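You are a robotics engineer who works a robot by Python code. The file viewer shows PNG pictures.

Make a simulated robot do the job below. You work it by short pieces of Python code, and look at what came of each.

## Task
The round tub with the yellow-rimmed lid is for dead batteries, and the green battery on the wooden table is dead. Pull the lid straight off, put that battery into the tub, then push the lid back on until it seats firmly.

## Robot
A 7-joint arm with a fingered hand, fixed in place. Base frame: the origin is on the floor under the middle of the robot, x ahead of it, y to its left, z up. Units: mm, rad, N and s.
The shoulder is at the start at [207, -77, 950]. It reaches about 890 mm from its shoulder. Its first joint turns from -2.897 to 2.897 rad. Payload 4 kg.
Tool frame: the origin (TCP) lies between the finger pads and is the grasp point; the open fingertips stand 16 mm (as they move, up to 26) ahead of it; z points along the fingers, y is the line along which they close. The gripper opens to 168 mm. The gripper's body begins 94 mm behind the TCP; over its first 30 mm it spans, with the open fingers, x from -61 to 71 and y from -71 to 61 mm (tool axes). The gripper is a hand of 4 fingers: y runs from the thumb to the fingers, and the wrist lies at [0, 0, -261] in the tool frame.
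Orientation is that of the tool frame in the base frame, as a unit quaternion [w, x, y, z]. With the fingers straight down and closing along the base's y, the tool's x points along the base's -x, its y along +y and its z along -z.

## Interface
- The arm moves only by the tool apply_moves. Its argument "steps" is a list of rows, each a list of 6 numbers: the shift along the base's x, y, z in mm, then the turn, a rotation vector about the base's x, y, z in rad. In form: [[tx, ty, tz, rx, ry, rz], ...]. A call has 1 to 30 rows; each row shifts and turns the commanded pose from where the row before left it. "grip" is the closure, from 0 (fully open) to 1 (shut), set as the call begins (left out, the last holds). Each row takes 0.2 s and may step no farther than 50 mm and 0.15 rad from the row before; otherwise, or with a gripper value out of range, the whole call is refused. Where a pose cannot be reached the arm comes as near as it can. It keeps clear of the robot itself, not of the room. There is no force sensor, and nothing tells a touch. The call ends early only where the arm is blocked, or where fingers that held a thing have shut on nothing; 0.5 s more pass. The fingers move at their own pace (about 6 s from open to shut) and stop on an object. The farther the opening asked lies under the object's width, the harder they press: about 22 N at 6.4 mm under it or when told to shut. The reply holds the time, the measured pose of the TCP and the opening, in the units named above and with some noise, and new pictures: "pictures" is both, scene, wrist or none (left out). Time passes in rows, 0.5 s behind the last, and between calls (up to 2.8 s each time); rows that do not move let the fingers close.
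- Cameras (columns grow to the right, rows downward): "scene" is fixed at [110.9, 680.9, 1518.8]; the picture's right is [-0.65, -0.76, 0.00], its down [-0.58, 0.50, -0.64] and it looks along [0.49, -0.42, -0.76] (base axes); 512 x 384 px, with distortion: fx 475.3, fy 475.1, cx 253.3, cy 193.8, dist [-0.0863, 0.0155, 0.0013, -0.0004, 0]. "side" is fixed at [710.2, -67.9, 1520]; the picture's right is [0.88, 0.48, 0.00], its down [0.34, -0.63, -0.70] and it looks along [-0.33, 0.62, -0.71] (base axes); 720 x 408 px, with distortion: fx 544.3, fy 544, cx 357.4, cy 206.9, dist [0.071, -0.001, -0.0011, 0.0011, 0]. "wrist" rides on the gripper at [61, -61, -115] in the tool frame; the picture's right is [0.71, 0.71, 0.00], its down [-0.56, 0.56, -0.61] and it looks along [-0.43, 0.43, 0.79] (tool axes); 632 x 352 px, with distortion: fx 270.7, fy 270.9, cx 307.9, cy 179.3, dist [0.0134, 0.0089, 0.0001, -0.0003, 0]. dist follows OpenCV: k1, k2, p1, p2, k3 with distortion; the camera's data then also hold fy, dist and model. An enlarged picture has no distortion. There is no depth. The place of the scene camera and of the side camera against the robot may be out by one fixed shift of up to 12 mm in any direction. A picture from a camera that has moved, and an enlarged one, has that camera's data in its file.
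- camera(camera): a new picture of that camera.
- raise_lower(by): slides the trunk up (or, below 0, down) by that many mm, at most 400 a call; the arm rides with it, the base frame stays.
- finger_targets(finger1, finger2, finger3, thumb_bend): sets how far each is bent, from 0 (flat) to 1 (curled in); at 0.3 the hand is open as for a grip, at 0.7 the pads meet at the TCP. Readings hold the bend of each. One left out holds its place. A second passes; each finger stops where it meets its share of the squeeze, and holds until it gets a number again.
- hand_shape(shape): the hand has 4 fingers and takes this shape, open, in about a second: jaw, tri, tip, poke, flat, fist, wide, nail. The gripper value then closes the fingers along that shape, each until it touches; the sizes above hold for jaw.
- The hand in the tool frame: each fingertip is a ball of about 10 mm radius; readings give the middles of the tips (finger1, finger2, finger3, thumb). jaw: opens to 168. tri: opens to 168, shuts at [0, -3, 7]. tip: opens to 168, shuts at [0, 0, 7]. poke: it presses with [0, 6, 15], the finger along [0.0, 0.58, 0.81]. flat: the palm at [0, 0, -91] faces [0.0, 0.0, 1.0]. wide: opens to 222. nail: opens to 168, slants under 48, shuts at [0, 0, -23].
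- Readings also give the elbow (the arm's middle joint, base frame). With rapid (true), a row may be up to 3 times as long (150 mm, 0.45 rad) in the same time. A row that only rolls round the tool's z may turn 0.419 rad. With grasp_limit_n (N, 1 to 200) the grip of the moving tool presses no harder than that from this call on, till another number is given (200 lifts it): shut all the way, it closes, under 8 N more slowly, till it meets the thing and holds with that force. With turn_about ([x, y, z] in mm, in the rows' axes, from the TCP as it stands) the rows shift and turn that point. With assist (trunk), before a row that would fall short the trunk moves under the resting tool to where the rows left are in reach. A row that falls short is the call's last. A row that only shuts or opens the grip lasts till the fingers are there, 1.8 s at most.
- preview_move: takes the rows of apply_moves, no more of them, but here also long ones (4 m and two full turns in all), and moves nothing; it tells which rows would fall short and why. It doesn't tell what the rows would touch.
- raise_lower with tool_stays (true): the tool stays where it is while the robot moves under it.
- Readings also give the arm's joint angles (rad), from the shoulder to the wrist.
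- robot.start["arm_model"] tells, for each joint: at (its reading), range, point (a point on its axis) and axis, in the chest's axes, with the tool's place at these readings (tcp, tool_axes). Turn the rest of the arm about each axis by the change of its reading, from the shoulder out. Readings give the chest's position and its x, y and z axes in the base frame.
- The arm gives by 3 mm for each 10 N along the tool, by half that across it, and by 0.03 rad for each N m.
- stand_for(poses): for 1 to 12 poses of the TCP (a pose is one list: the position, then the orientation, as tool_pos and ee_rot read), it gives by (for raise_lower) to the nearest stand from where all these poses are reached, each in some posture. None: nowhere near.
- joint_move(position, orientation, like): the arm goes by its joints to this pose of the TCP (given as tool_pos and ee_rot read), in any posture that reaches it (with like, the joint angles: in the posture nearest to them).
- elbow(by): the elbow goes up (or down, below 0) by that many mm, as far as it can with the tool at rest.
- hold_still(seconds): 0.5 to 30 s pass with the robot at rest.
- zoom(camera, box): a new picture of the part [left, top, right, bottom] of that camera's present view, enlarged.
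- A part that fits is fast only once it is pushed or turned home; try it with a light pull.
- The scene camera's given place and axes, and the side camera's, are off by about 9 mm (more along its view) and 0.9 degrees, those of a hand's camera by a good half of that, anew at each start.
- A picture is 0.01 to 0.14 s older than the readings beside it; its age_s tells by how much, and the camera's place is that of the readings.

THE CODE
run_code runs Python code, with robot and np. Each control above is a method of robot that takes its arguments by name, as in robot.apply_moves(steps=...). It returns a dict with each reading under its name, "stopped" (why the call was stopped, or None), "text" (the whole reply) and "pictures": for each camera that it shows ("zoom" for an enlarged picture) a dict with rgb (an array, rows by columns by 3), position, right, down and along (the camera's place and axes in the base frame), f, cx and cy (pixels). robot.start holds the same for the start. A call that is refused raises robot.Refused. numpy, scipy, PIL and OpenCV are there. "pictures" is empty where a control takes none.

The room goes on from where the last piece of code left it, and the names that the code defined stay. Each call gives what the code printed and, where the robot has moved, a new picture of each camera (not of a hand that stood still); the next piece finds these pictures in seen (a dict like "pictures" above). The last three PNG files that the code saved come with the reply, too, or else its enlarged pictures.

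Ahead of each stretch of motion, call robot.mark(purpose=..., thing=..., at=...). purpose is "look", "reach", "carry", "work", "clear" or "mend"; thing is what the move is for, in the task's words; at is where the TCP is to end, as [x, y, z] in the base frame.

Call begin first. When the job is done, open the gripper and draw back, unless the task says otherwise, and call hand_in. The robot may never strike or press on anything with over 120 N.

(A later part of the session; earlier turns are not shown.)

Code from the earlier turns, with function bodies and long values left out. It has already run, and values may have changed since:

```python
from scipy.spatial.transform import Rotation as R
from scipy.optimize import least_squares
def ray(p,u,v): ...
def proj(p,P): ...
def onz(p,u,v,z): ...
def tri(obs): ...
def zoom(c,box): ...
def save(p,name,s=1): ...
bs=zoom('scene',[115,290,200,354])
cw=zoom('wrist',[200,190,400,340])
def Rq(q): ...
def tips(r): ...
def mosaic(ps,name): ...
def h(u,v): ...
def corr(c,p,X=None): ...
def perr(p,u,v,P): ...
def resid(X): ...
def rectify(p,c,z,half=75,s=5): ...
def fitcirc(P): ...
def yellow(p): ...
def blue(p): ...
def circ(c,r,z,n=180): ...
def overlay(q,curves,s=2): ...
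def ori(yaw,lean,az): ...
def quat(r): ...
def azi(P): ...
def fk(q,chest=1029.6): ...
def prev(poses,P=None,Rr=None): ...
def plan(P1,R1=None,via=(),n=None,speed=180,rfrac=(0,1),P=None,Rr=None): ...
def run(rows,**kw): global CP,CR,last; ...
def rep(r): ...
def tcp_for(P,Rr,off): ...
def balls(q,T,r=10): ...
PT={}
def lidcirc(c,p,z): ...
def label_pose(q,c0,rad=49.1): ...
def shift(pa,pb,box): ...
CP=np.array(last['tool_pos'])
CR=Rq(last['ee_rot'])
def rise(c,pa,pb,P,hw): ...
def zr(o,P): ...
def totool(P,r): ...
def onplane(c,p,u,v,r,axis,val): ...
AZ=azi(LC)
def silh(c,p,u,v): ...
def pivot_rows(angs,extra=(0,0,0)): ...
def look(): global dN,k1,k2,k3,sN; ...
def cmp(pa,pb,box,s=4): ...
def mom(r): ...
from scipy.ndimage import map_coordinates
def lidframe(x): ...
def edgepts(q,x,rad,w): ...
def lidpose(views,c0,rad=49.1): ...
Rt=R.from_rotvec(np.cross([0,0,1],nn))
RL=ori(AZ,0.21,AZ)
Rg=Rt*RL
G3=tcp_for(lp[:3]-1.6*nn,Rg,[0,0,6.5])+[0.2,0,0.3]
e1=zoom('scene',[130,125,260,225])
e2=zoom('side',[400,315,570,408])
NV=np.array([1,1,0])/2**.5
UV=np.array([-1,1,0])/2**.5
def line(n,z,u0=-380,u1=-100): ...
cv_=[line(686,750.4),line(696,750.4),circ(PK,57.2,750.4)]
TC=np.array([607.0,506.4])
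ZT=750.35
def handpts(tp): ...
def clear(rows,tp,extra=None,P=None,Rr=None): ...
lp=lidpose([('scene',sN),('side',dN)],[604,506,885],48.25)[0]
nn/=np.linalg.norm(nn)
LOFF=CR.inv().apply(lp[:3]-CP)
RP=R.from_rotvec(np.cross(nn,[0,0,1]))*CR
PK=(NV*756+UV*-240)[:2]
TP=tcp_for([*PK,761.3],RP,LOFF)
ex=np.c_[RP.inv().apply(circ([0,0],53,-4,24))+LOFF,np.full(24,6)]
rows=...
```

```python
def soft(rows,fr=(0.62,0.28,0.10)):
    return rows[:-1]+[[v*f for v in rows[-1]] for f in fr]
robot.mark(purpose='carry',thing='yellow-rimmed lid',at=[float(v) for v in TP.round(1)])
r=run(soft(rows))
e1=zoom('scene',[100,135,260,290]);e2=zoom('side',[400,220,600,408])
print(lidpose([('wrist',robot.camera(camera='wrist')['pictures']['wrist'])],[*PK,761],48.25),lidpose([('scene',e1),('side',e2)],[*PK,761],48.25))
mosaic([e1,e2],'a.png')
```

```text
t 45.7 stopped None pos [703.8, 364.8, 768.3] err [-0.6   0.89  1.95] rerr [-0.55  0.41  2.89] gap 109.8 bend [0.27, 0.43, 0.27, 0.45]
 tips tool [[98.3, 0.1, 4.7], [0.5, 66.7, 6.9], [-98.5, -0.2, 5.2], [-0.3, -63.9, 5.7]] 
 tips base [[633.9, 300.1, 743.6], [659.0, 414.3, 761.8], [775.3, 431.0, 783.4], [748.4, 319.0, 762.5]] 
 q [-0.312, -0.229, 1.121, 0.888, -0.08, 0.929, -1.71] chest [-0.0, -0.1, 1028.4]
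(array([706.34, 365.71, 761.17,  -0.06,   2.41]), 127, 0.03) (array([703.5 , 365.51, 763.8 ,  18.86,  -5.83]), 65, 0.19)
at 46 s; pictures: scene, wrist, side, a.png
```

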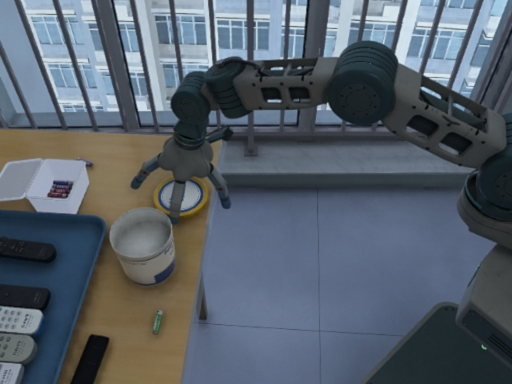

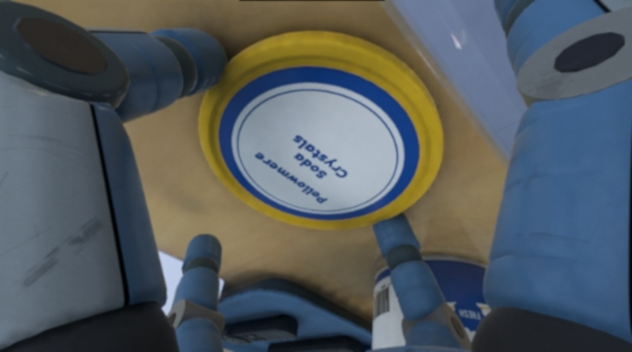

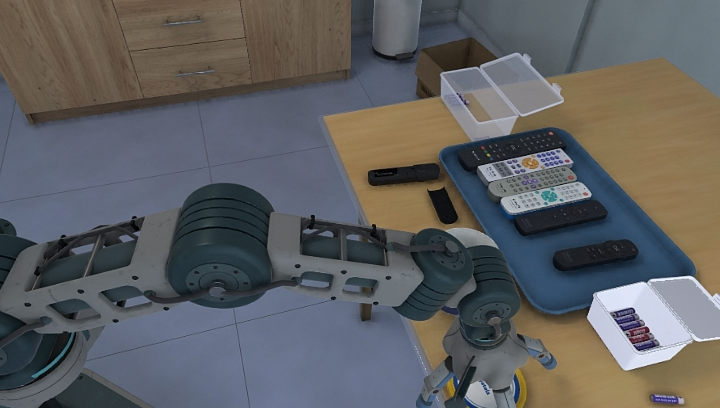

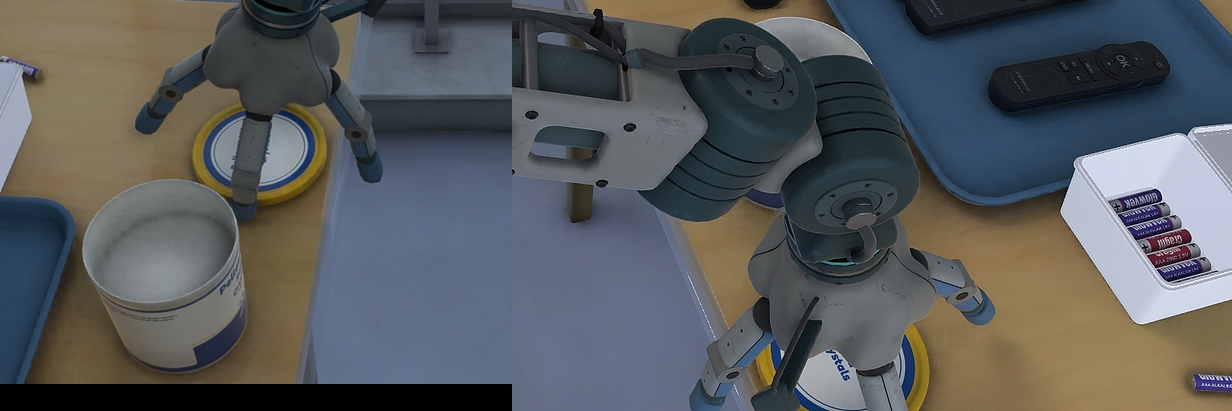

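```python
t1=zoom('scene',[95,200,190,290])
save(overlay(corr('scene',t1),[circ(TC,54.3,857.5),circ(TC,48.3,ZT)]),'a.png')
t2=zoom('scene',[140,165,230,232]);save(overlay(corr('scene',t2),[balls(corr('scene',t2),tips(last))]),'b.png')
a=zoom('wrist',[150,10,290,120]);b=zoom('wrist',[330,190,470,270]);mosaic([a,b],'c.png')
```

```text
at 46 s; pictures: a.png, b.png, c.png
```

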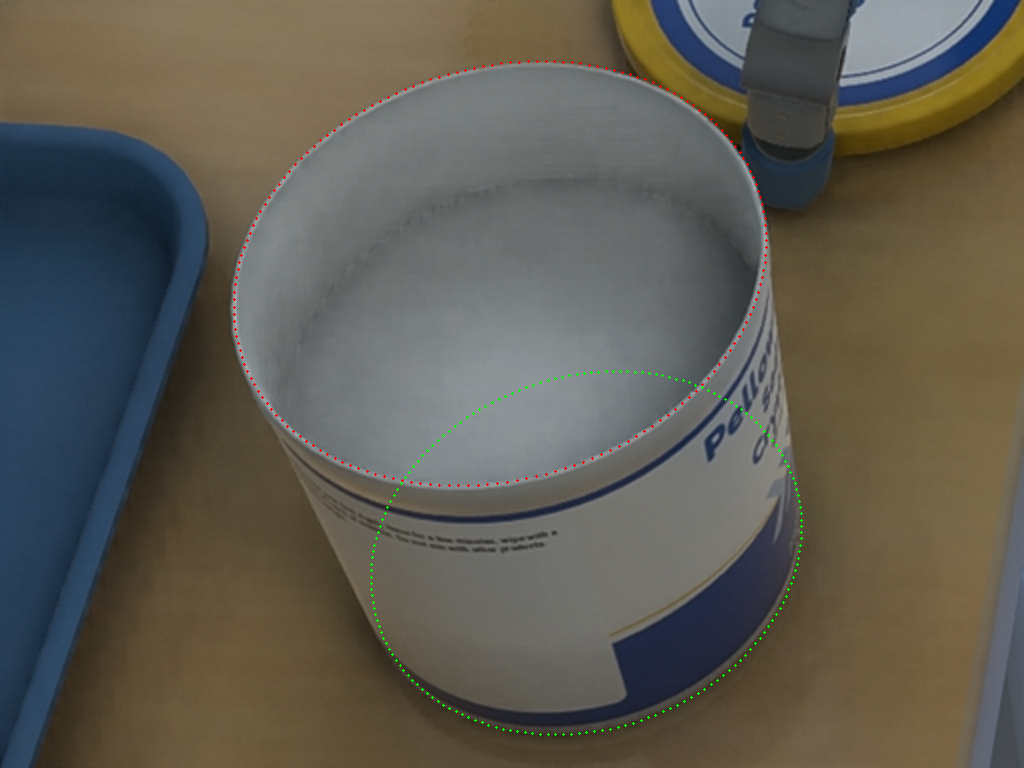

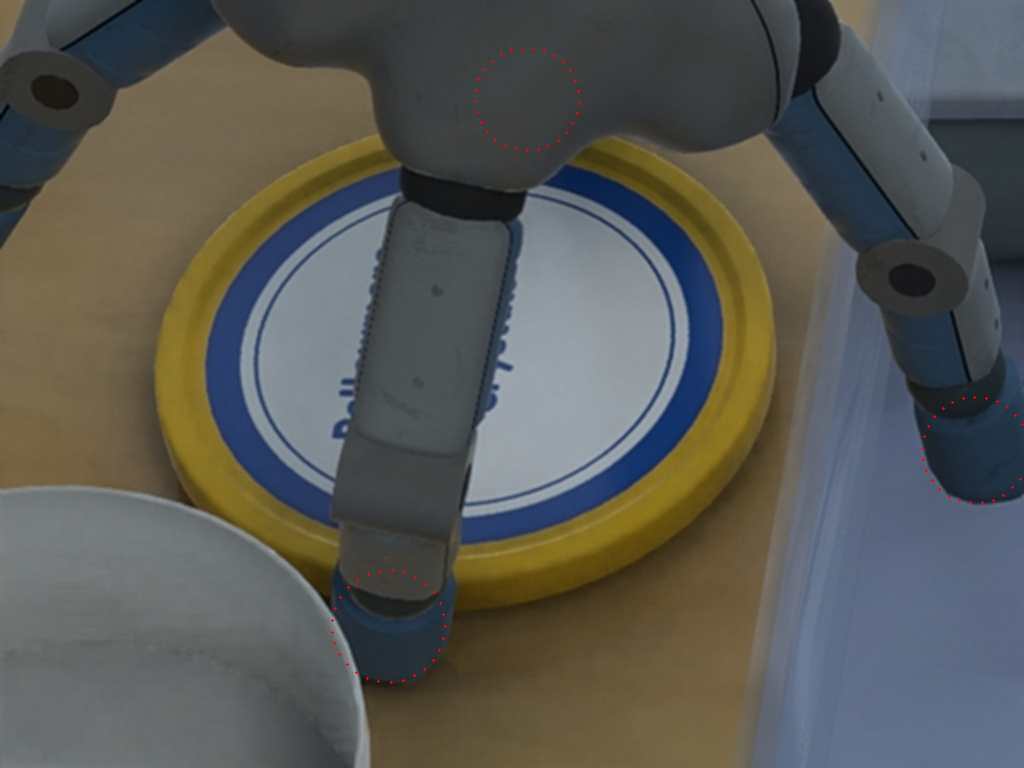

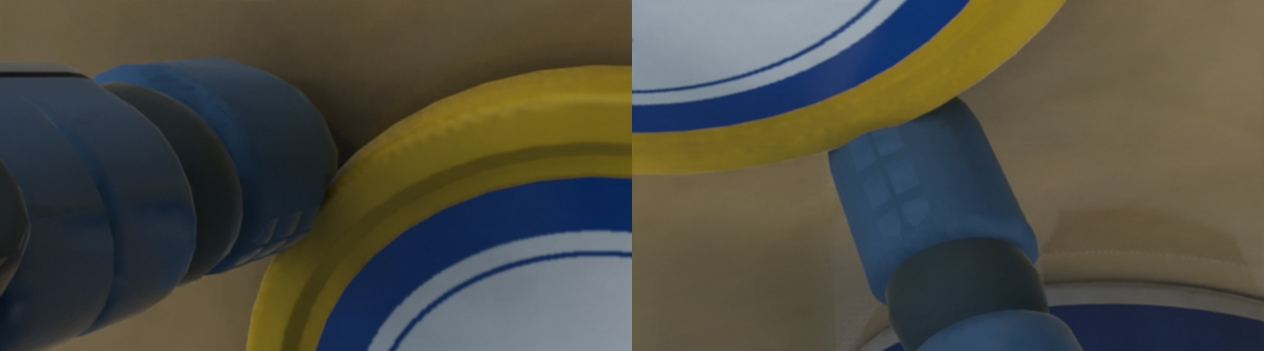

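```python
q=corr('scene',t1)
for u,v in ((570,180),(430,208),(330,290),(720,225)):
    o,d=ray(q,*h(u,v));ts_=np.linspace(700,1000,3000);Pp=o+ts_[:,None]*d;f=np.linalg.norm(Pp[:,:2]-TC,axis=1)-(47+(Pp[:,2]-750)*0.058);k=np.where((f[:-1]<0)&(f[1:]>0))[0];print('fill z',Pp[k,2])
BC=(PT['gm']+PT['gp'])/2;bd_=PT['gm']-PT['gp'];BY=np.arctan2(bd_[1],bd_[0])-np.pi/2;print(BC,np.degrees(BY))
RB=ori(BY-0.03,0.22,BY-0.03)
GB=tcp_for([BC[0],BC[1],761.5],RB,[0,0,6.5])
up=[[0,0,0.5,0,0,0],[0,0,0.5,0,0,0],[0,0,0.5,0,0,0],[0,0,1.5,0,0,0],[0,0,8,0,0,0],[0,0,14,0,0,0]]
P1=CP+np.sum(up,0)[:3];HB=GB+[0,0,24]
rows=plan(HB,RB,via=[P1+[0,0,150],P1+[-25,0,215],HB+[-12,-5,215],HB+[-22,10,150]],P=P1,speed=160,rfrac=(0.1,0.8))
tpo=[[124,0,-13],[0,72,7],[-124,0,-13],[0,-72,7]];tpc=[[124,0,-13],[0,38,7],[-124,0,-13],[0,-38,7]]
print(len(rows),clear(rows,tpo,P=P1),clear(rows+[[0,0,-24,0,0,0]],tpc,P=P1),(P1+np.cumsum(np.array(rows)[:,:3],0))[:,2].max())
print(robot.preview_move(steps=up+rows+[[0,0,-24,0,0,0]])['text'])
```

```text
fill z [820.05]
fill z [821.45]
fill z [821.03]
fill z [822.56]
[495.35 564.9  755.64] 44.61983282493912
23 [30, 30, 32, 33, 31, 33, 43, 58, 73, 87, 94, 97, 93, 85, 71, 52, 31, 11, 4, 4, 3, 0, 0] [41, 40, 41, 48, 57, 62, 64, 69, 77, 86, 94, 97, 93, 85, 72, 57, 43, 34, 27, 19, 10, 8, 7, 7] 972.5385487008258
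every row is in reach
fingertips at the last pose, as now bent (base frame): [[424.0, 500.0, 741.0], [450.0, 614.0, 761.0], [564.0, 631.0, 784.0], [538.0, 519.0, 762.0]]
at 46 s; pictures: scene, wrist, side
```

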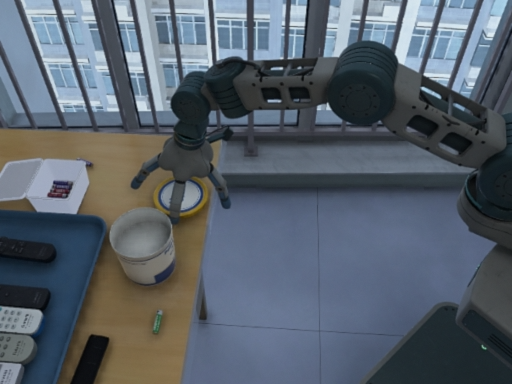

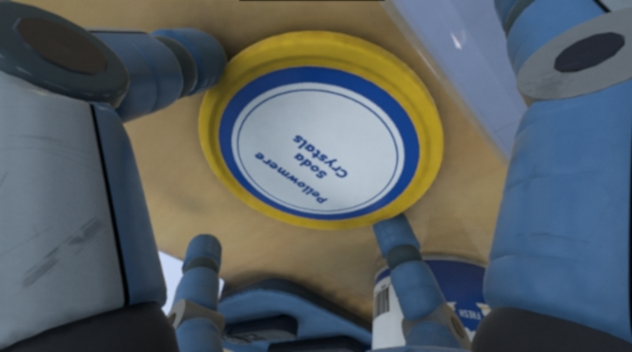

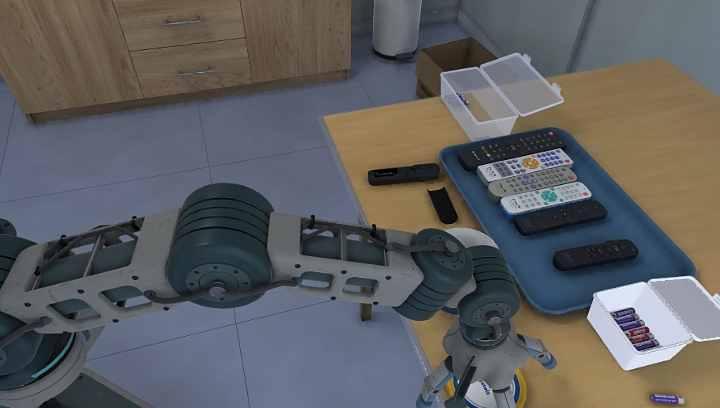

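```python
RB=ori(BY-0.03,0.27,BY-0.03)
GB=tcp_for([BC[0],BC[1],761.5],RB,[0,0,6.5]);HB=GB+[0,0,24]
rows=plan(HB,RB,via=[P1+[0,0,125],P1+[-15,0,140],HB+[-12,-5,135],HB+[-15,8,120]],P=P1,speed=160,rfrac=(0.1,0.8))
c1=clear(rows,tpo,P=P1);c2=clear(rows+[[0,0,-24,0,0,0]],tpc,P=P1)
print(len(rows),c1,c2,(P1+np.cumsum(np.array(rows)[:,:3],0))[:,2].max())
assert min(c1[:13])>12 and min(c2)>6
PARK=dict(CP=CP.copy(),CR=CR)
robot.mark(purpose='clear',thing='yellow-rimmed lid',at=[float(v) for v in P1.round(1)])
r=run(up,grip=0.26)
assert r['finger_gap']>119
if r['stopped']: CP=np.array(r['tool_pos']);CR=Rq(r['ee_rot']);raise SystemExit
robot.mark(purpose='reach',thing='green battery',at=[float(v) for v in GB.round(1)])
r=run(rows,grip=0.675)
```

```text
19 [30, 30, 32, 28, 21, 20, 26, 37, 40, 40, 38, 32, 24, 8, -2, 0, 3, 3, 2] [41, 40, 41, 48, 50, 40, 35, 34, 40, 40, 38, 32, 24, 20, 21, 20, 12, 9, 8, 9] 915.5604029113614
t 48.0 stopped None pos [703.3, 366.1, 792.0] err [-1.1   2.19  0.65] rerr [-0.36  0.49  1.04] gap 126.4 bend [0.05, 0.4, 0.05, 0.39]
 tips tool [[124.2, -0.3, -13.1], [-0.2, 72.1, 5.5], [-123.7, -0.3, -12.1], [-0.4, -71.7, 7.3]] 
 tips base [[612.4, 281.4, 779.4], [655.2, 419.9, 787.0], [790.6, 446.4, 829.2], [753.4, 314.8, 784.6]] 
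 q [-0.312, -0.229, 1.075, 0.89, -0.089, 0.974, -1.7] chest [0.3, 0.0, 1028.3]
t 52.3 stopped None pos [495.5, 564.1, 790.9] err [ 1.42  0.38 -0.86] rerr [-1.53  4.44 -4.74] gap 53.4 bend [0.04, 0.57, 0.04, 0.58]
 tips tool [[124.2, -0.3, -13.1], [0.5, 36.5, 7.4], [-123.5, -0.2, -11.9], [-0.4, -36.5, 6.9]] 
 tips base [[405.0, 480.4, 770.9], [471.8, 592.0, 783.7], [581.1, 642.5, 834.8], [521.8, 538.7, 784.3]] 
 q [-0.564, -0.508, 0.922, 1.196, 0.113, 0.768, -1.337] chest [0.2, 0.0, 1028.3]
at 52 s; pictures: scene, wrist, side
```

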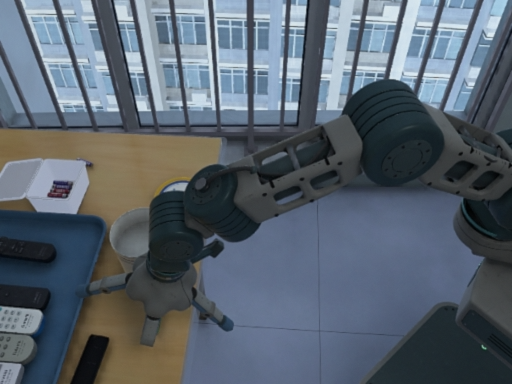

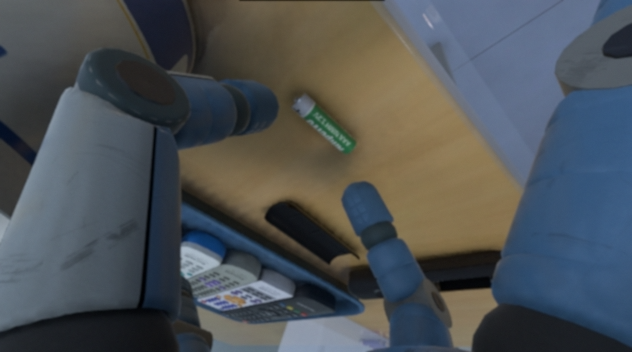

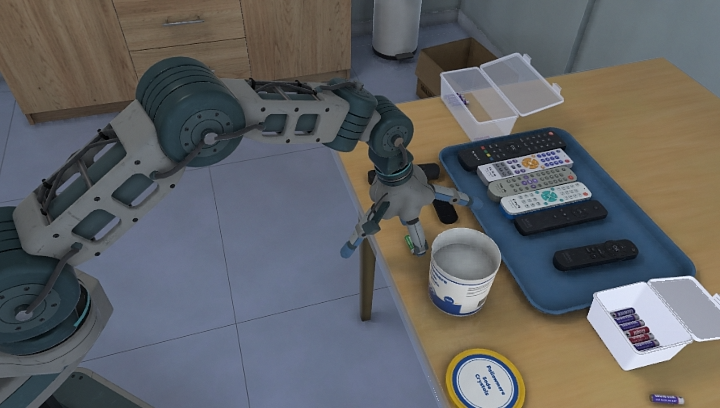

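```python
b1=zoom('wrist',[215,55,425,235]);b2=zoom('side',[370,205,470,270]);T=tips(last)
Td=T[[1,3]].copy();Td[:,2]=761.5
axl=np.linspace(PT['gm'],PT['gp'],20)
for c,p,n in (('wrist',b1,'a'),('side',b2,'b')):
    q=corr(c,p);save(overlay(q,[balls(q,T),balls(q,Td),axl]),n+'.png')
tt=zoom('side',[415,220,520,322]);lid_d=zoom('side',[430,335,545,408])
save(overlay(corr('side',tt),[circ(TC,54.3,857.5),circ(TC,48.3,ZT)]),'c.png')
print(lidpose([('side',lid_d)],[*PK,759],48.25))
```

```text
(array([702.53, 366.04, 758.6 ,  -0.65,  -0.03]), 141, 0.03)
at 52 s; pictures: a.png, b.png, c.png
```

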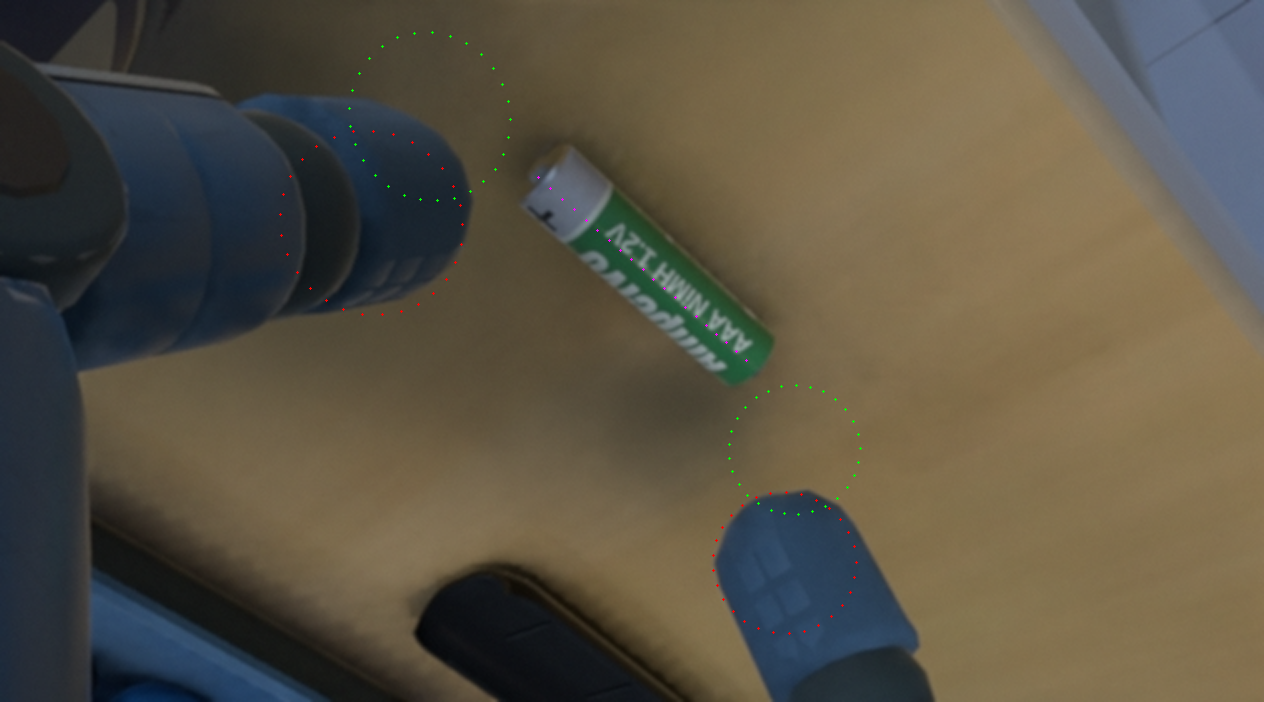

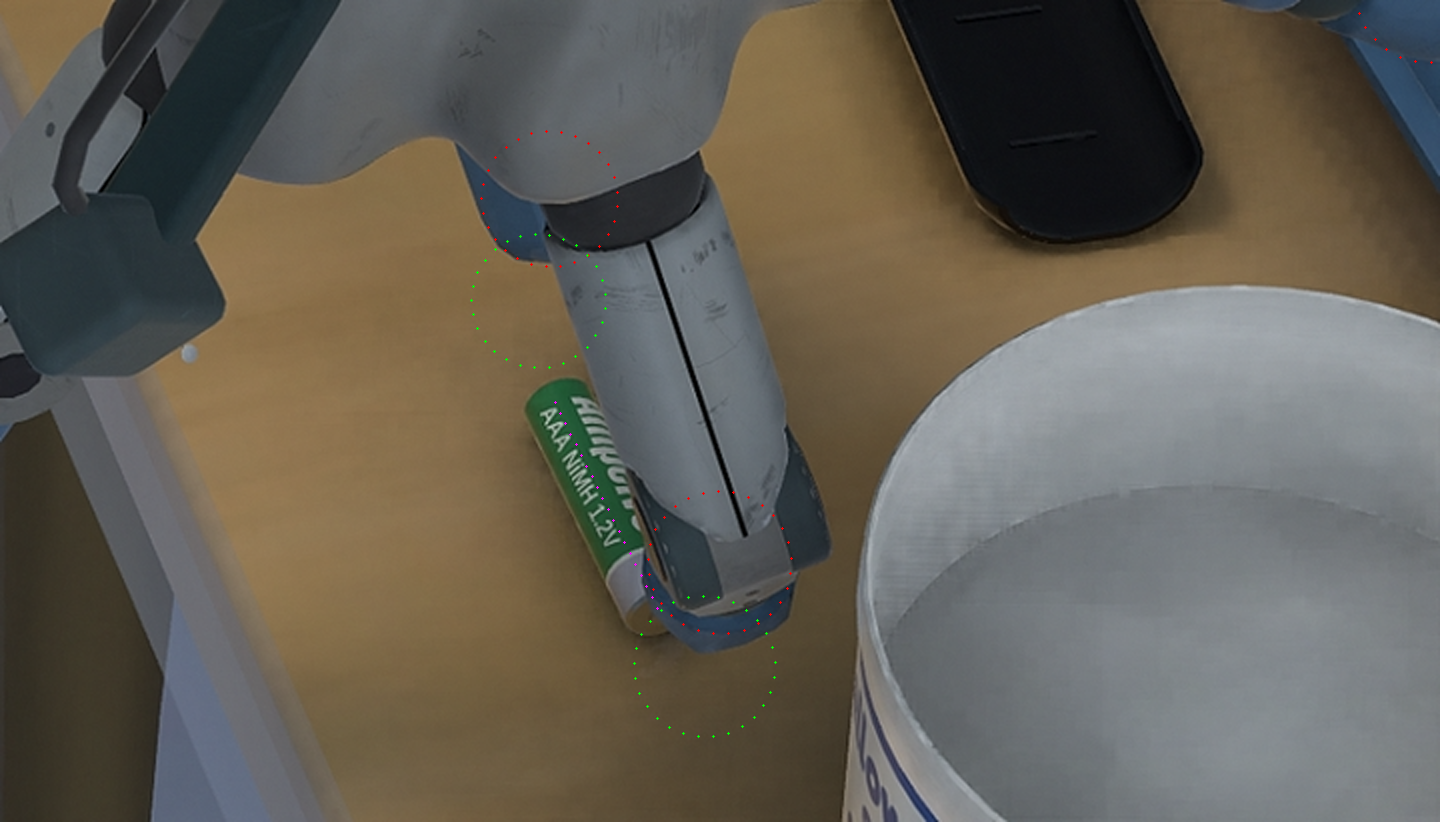

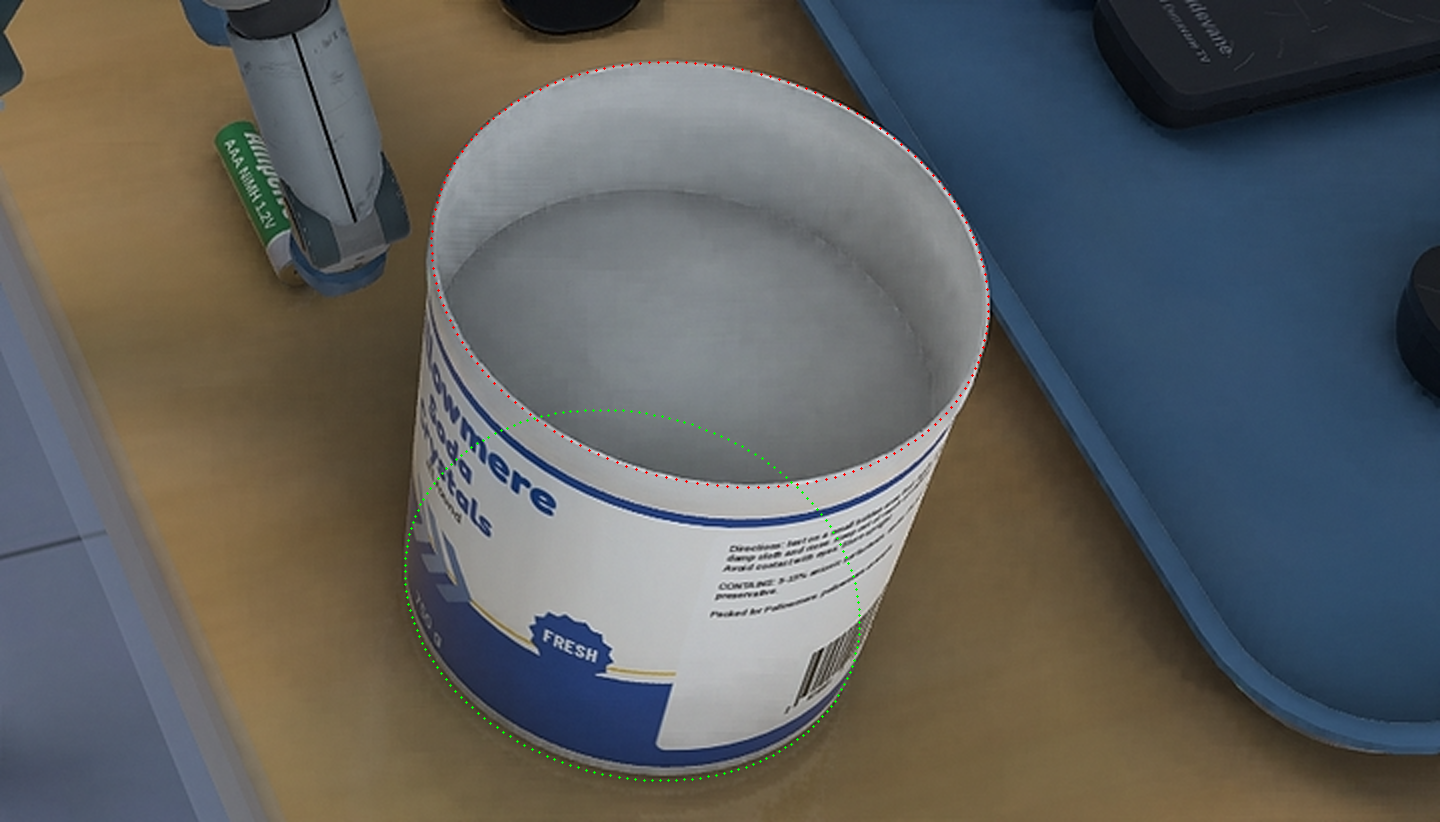

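```python
G=CP+[-1.2,-0.5,-22.4];RB2=R.from_rotvec([0,0,0.02])*CR
robot.mark(purpose='reach',thing='green battery',at=[float(v) for v in G.round(1)])
r=run(soft(plan(G,RB2,n=3),(0.7,0.3)))
r=run([[0]*6],grip=0.82,grasp_limit_n=8)
if 36<r['finger_gap']<46:
    robot.mark(purpose='carry',thing='green battery',at=[607.0,506.0,845.0])
    r=run([[0,0,4,0,0,0],[0,0,8,0,0,0],[0,0,6,0,0,0]])
b3=zoom('wrist',[215,55,425,235]);b4=zoom('side',[370,205,470,270]);mosaic([b3,b4],'a.png')
```

```text
t 53.4 stopped None pos [492.1, 565.9, 769.1] err [-0.78  2.68 -0.26] rerr [-3.47  4.35  5.06] gap 53.4 bend [0.04, 0.57, 0.04, 0.58]
 tips tool [[124.2, -0.3, -13.1], [0.5, 36.5, 7.4], [-123.5, -0.2, -11.9], [-0.4, -36.5, 6.9]] 
 tips base [[404.1, 479.5, 749.3], [467.6, 593.0, 761.8], [575.3, 646.9, 812.9], [519.2, 541.3, 762.5]] 
 q [-0.56, -0.511, 0.96, 1.204, 0.103, 0.721, -1.347] chest [0.2, -0.1, 1028.3]
t 54.7 stopped None pos [492.1, 565.9, 769.5] err [-0.78  2.68  0.14] rerr [-4.31  1.87  2.88] gap 42.1 bend [0.12, 0.61, 0.11, 0.6]
 tips tool [[116.0, -0.3, -6.0], [-0.2, 27.4, 5.5], [-117.8, 0.1, -5.9], [0.1, -29.1, 5.8]] 
 tips base [[411.0, 486.5, 744.8], [474.2, 586.7, 764.2], [572.3, 644.2, 806.1], [513.4, 546.0, 763.9]] 
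 q [-0.56, -0.511, 0.96, 1.204, 0.103, 0.721, -1.347] chest [0.2, -0.1, 1028.3]
t 55.8 stopped stopped in row 3: the held thing left the tool; the commanded pose is now the measured one pos [492.7, 563.8, 786.4] err [-0.18  0.58 -0.96] rerr [-2.47  2.61  3.12] gap 29.9 bend [0.05, 0.63, 0.05, 0.63]
 tips tool [[123.1, 0.0, -12.9], [-0.3, 23.8, 6.9], [-123.6, -0.3, -12.4], [0.5, -24.8, 6.8]] 
 tips base [[405.2, 478.6, 766.4], [477.6, 582.3, 779.8], [576.0, 644.5, 830.9], [510.9, 546.9, 779.7]] 
 q [-0.559, -0.511, 0.922, 1.206, 0.105, 0.757, -1.354] chest [0.3, 0.1, 1028.3]
at 56 s; pictures: scene, wrist, side, a.png
```

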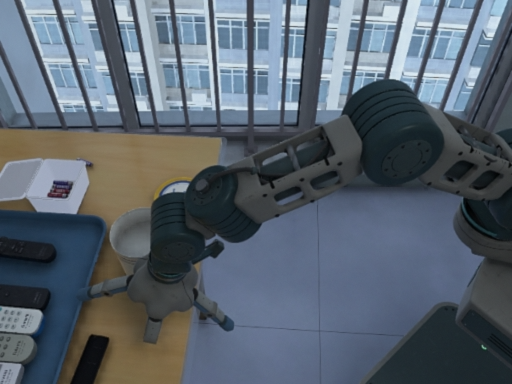

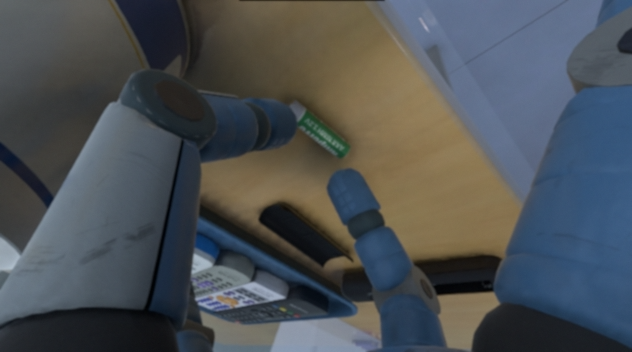

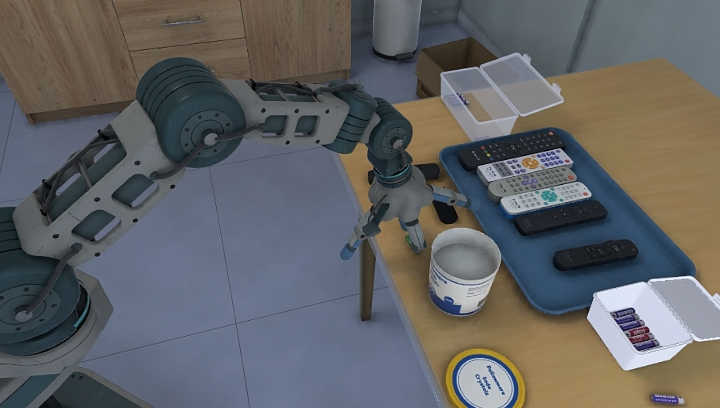

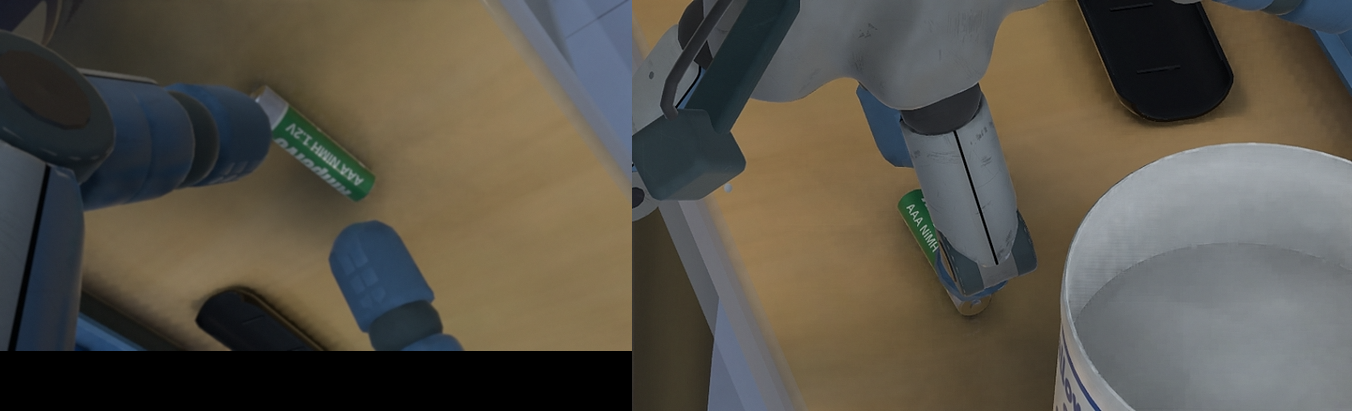

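```python
CP=np.array(last['tool_pos']);CR=Rq(last['ee_rot'])
AZB=azi(BC);YB=np.radians(-67)
RH=ori(YB,0.13,AZB);HH=np.array([BC[0]-6,BC[1]-2,880.0])
rows=plan(HH,RH,via=[CP+[-14,0,75],HH+[-14,0,22]],n=19,rfrac=(0.03,1))
print(np.abs(np.array(rows)).max(0),clear(rows,last['fingertips']))
tpo=[[124,0,-13],[0,94,7],[-124,0,-13],[0,-94,7]]
print(clear([[0]*6],tpo,P=HH,Rr=RH))
print(robot.preview_move(steps=rows)['text'])
```

```text
[3.53 0.15 7.33 0.01 0.02 0.13] [15, 16, 20, 24, 30, 21, 8, -5, -4, 10, 25, 29, 22, 19, 19, 23, 29, 32, 33]
[35]
every row is in reach
fingertips at the last pose, as now bent (base frame): [[440.0, 675.0, 901.0], [512.0, 573.0, 876.0], [537.0, 448.0, 884.0], [467.0, 554.0, 871.0]]
at 56 s; pictures: scene, wrist, side
```

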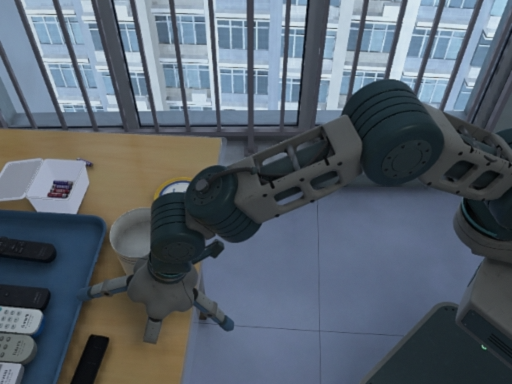

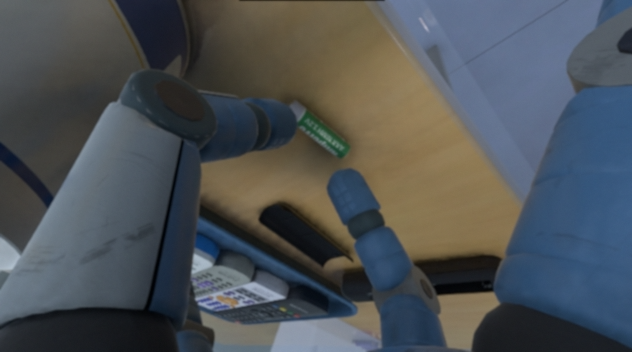

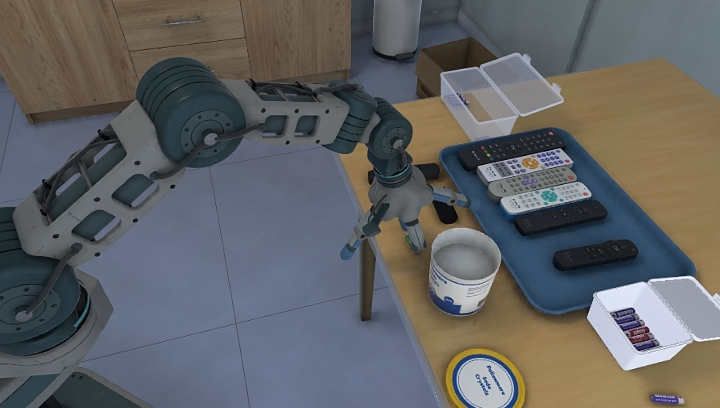

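```python
H1=np.array([BC[0]-10,BC[1],890.0]);R1=ori(BY-0.3,0.18,AZB);HH=np.array([BC[0]-8,BC[1]-2,882.0])
rows1=plan(H1,R1,via=[CP+[-8,2,50]],n=5)
rows2=plan(HH,RH,via=[(H1+HH)/2+[0,0,8]],n=25,P=H1,Rr=R1)
c1=clear(rows1,last['fingertips']);c2=clear([[0]*6]+rows2,tpo,P=H1,Rr=R1);print(c1,c2)
assert min(c1)>10 and min(c2)>10
robot.mark(purpose='mend',thing='green battery',at=[float(v) for v in H1.round(1)])
r=run(rows1)
robot.mark(purpose='reach',thing='green battery',at=[495.0,565.0,740.0])
r=robot.hand_shape(shape='nail');rep(r)
r=run(rows2,grip=0.85)
n1=zoom('side',[300,130,520,290]);n2=zoom('scene',[70,200,260,350]);n3=zoom('wrist',[150,60,480,300]);mosaic([n1,n2,n3],'a.png')
```

```text
[15, 18, 26, 40, 50] [21, 22, 24, 28, 32, 37, 42, 48, 47, 46, 46, 46, 49, 52, 52, 46, 38, 32, 28, 25, 25, 25, 27, 29, 32, 35]
t 57.3 stopped None pos [486.0, 564.6, 890.8] err [ 0.65 -0.3   0.8 ] rerr [-0.6   2.51 -4.25] gap 29.5 bend [0.05, 0.63, 0.04, 0.63]
 tips tool [[124.5, 0.0, -12.8], [-0.3, 23.8, 6.9], [-124.7, -0.4, -12.6], [0.5, -24.8, 6.8]] 
 tips base [[374.9, 507.3, 883.5], [476.0, 586.7, 885.9], [594.7, 618.0, 923.1], [497.7, 543.4, 882.1]] 
 q [-0.646, -0.377, 0.824, 0.988, 0.045, 1.152, -1.065] chest [0.3, 0.1, 1028.3]
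t 58.2 stopped None pos [486.0, 564.7, 891.2] err [ 0.65 -0.2   1.2 ] rerr [-0.88  2.29 -0.38] gap 168.1 bend [0.05, 0.32, 0.04, 0.3]
 tips tool [[124.5, 0.0, -12.8], [-0.1, 89.8, 8.4], [-124.7, -0.4, -12.6], [-0.2, -89.9, 7.3]] 
 tips base [[375.2, 507.0, 883.9], [445.3, 645.2, 889.8], [594.5, 618.5, 923.5], [528.7, 486.5, 877.2]] 
 q [-0.648, -0.377, 0.824, 0.984, 0.045, 1.154, -1.066] chest [0.2, 0.0, 1028.3]
t 63.7 stopped None pos [487.7, 562.7, 882.8] err [ 0.35 -0.2   0.8 ] rerr [ 3.45  4.35 -2.94] gap 25.1 bend [0.05, 0.72, 0.05, 0.48]
 tips tool [[124.5, 0.0, -12.8], [-0.4, 22.1, -23.0], [-124.7, -0.4, -12.6], [-0.1, -22.0, -22.6]] 
 tips base [[438.1, 675.7, 904.0], [506.4, 568.3, 908.0], [535.1, 446.7, 886.7], [465.9, 551.8, 902.8]] 
 q [-0.763, -0.209, 0.866, 0.939, 0.01, 1.206, 0.562] chest [0.2, 0.1, 1028.3]
at 64 s; pictures: scene, wrist, side, a.png
```

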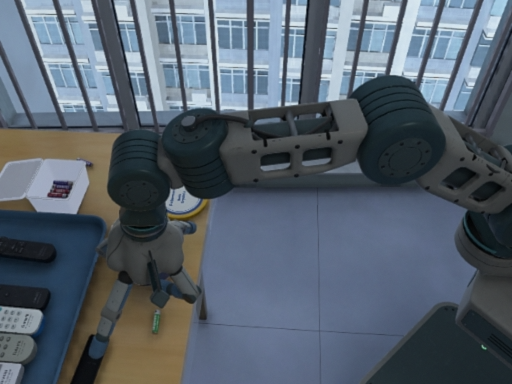

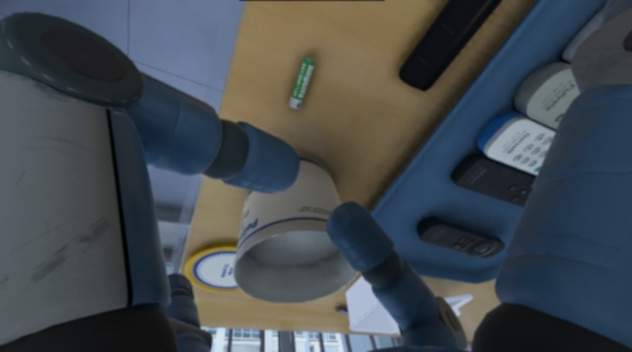

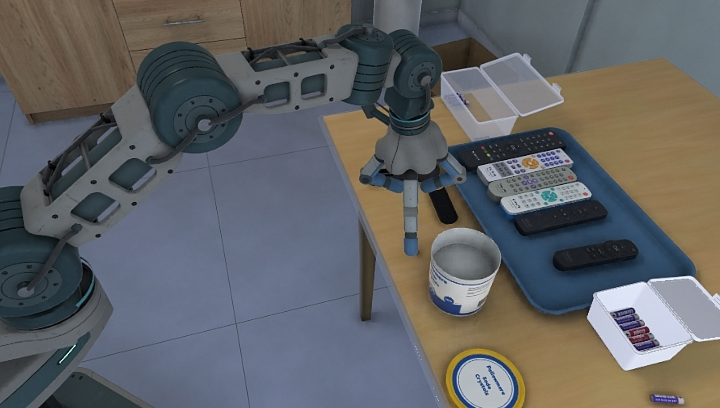

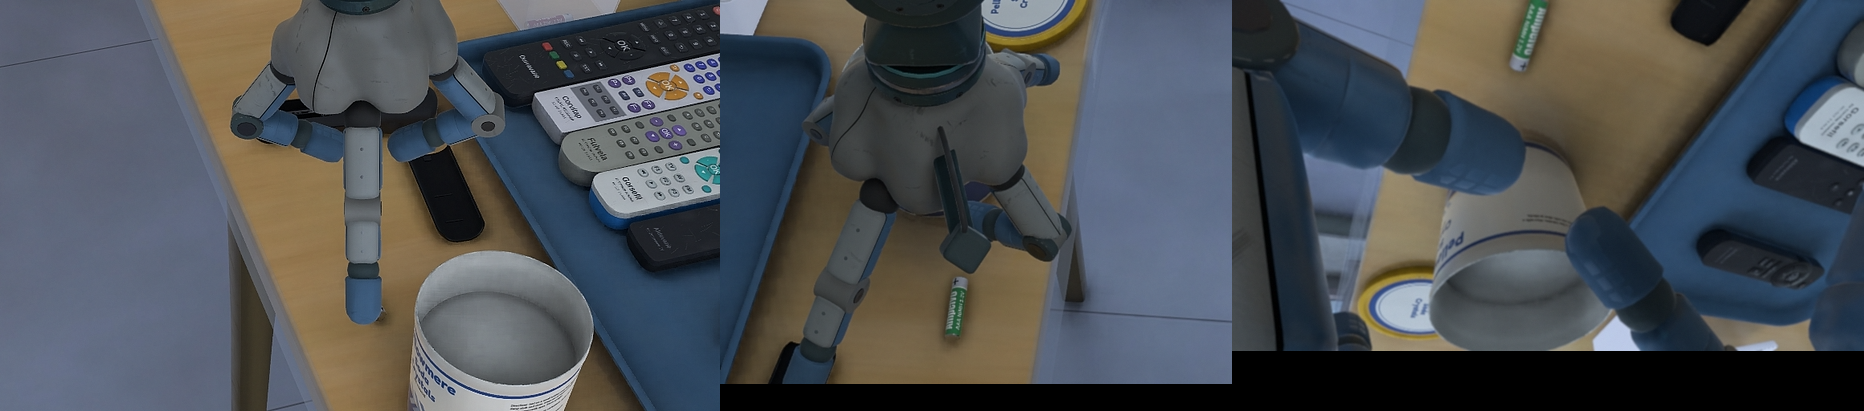

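```python
T=tips(last)
n1=zoom('side',[375,160,450,205]);n3=zoom('wrist',[190,105,430,290]);n4=zoom('wrist',[245,45,355,115]);n2=zoom('scene',[115,290,200,354])
save(overlay(corr('side',n1),[balls(corr('side',n1),T)],3)[300:1000,500:1700],'a.png');save(overlay(corr('wrist',n3),[balls(corr('wrist',n3),T)],3),'b.png')
mosaic([overlay(corr('wrist',n4),[axl]),overlay(corr('scene',n2),[axl])],'c.png')
```

```text
at 64 s; pictures: a.png, b.png
```

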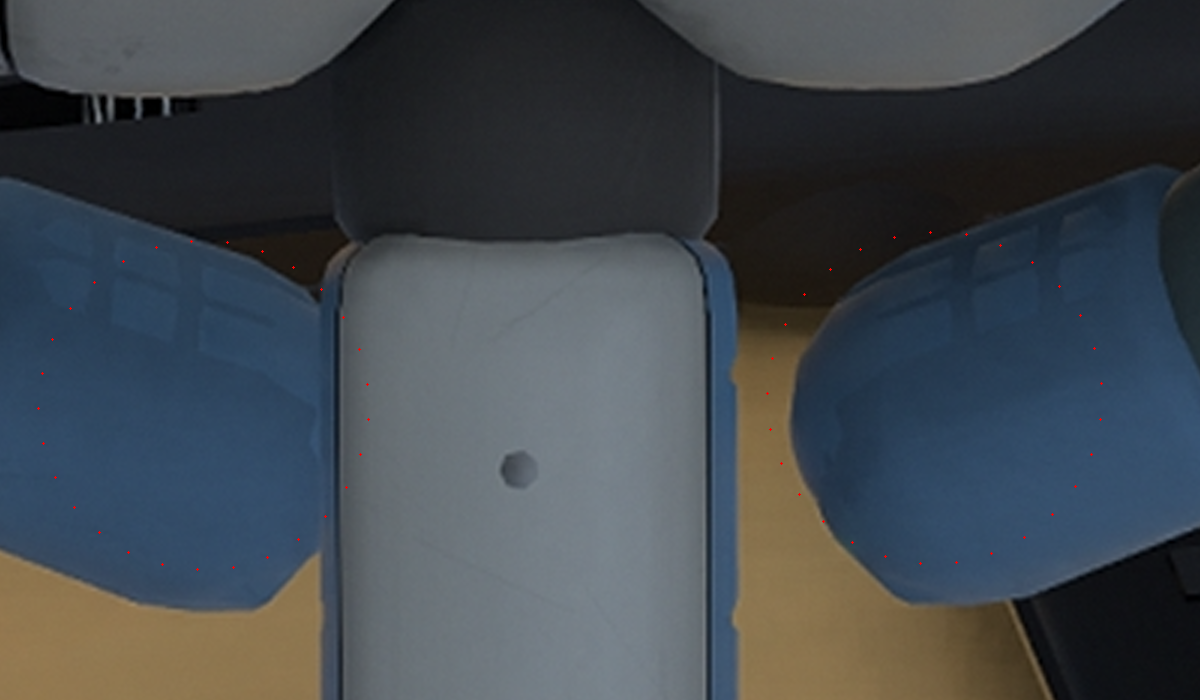

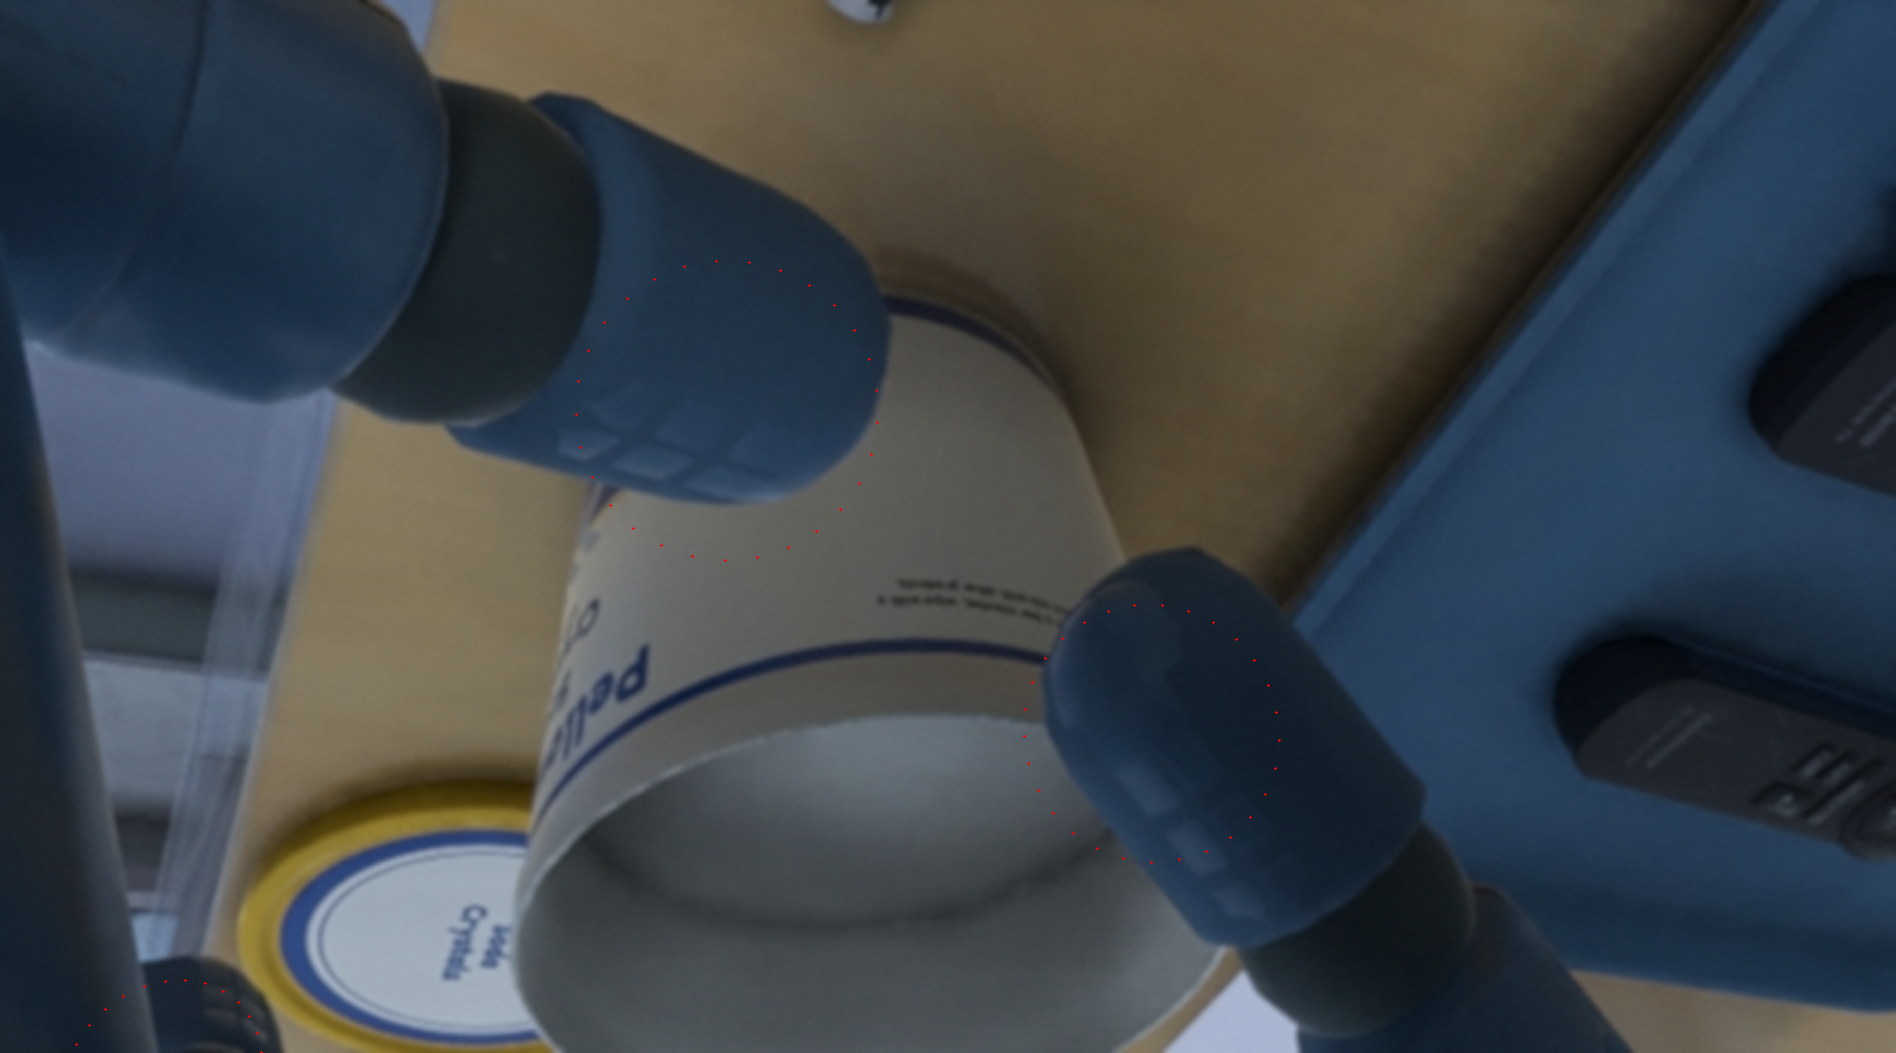

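```python
def lidlevel(views,c0,rad=48.25):
    x=np.r_[c0,0,0].astype(float)
    for w in (8,4):
        O=[];D=[];ns=[]
        for c,p in views:
            q=corr(c,p);e=edgepts(q,x,rad,w);ns.append(len(e))
            for u,v in e: o,d=ray(q,u,v);O.append(o);D.append(d)
        O=np.array(O);D=np.array(D)
        f=lambda y:np.linalg.norm(O+D*((y[2]-O[:,2])/D[:,2])[:,None]-y,axis=1)-rad
        s=least_squares(f,x[:3],loss='soft_l1',f_scale=0.3);x[:3]=s.x
    return x[:3],ns,round(float(np.std(s.fun)),2)
def edgepts(q,x,rad,w):
    a,b,n=lidframe(x);im=np.asarray(q['rgb']).astype(float);s=(im[...,2]-im[...,0])/(im.sum(2)+20)
    out=[];rr=np.linspace(rad-w,rad+w,int(w*20)+1)
    for t in np.linspace(0,2*np.pi,180,endpoint=False):
        uv=proj(q,x[:3]+np.outer(rr,a*np.cos(t)+b*np.sin(t)))
        v=map_coordinates(s,[uv[:,1],uv[:,0]],order=1,mode='constant')
        for i in np.where((v[:-1]>0)&(v[1:]<=0))[0]:
            if v[max(0,i-20):i+1].max()>0.2 and v[i:i+21].min()<-0.2: out.append(uv[i]+(uv[i+1]-uv[i])*v[i]/(v[i]-v[i+1]));break
    return out
print('lid held at park',lidlevel([('scene',t2),('side',e2)],[*PK,762]))
ls=zoom('scene',[140,165,230,232]);ld=zoom('side',[430,335,545,408])
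print('lid on table',lidlevel([('scene',ls),('side',ld)],[703,366,759]))
mosaic([overlay(corr('wrist',n4),[axl],1),overlay(corr('scene',n2),[axl],1),bs],'c.png')
k=zoom('side',[390,225,435,262]);k2=zoom('scene',[70,325,125,370]);mosaic([k,k2],'a.png')
```

```text
lid held at park (array([703.41, 365.64, 763.81]), [145, 42], 0.11)
lid on table (array([702.55, 366.31, 758.2 ]), [55, 141], 0.08)
at 64 s; pictures: c.png, a.png
```

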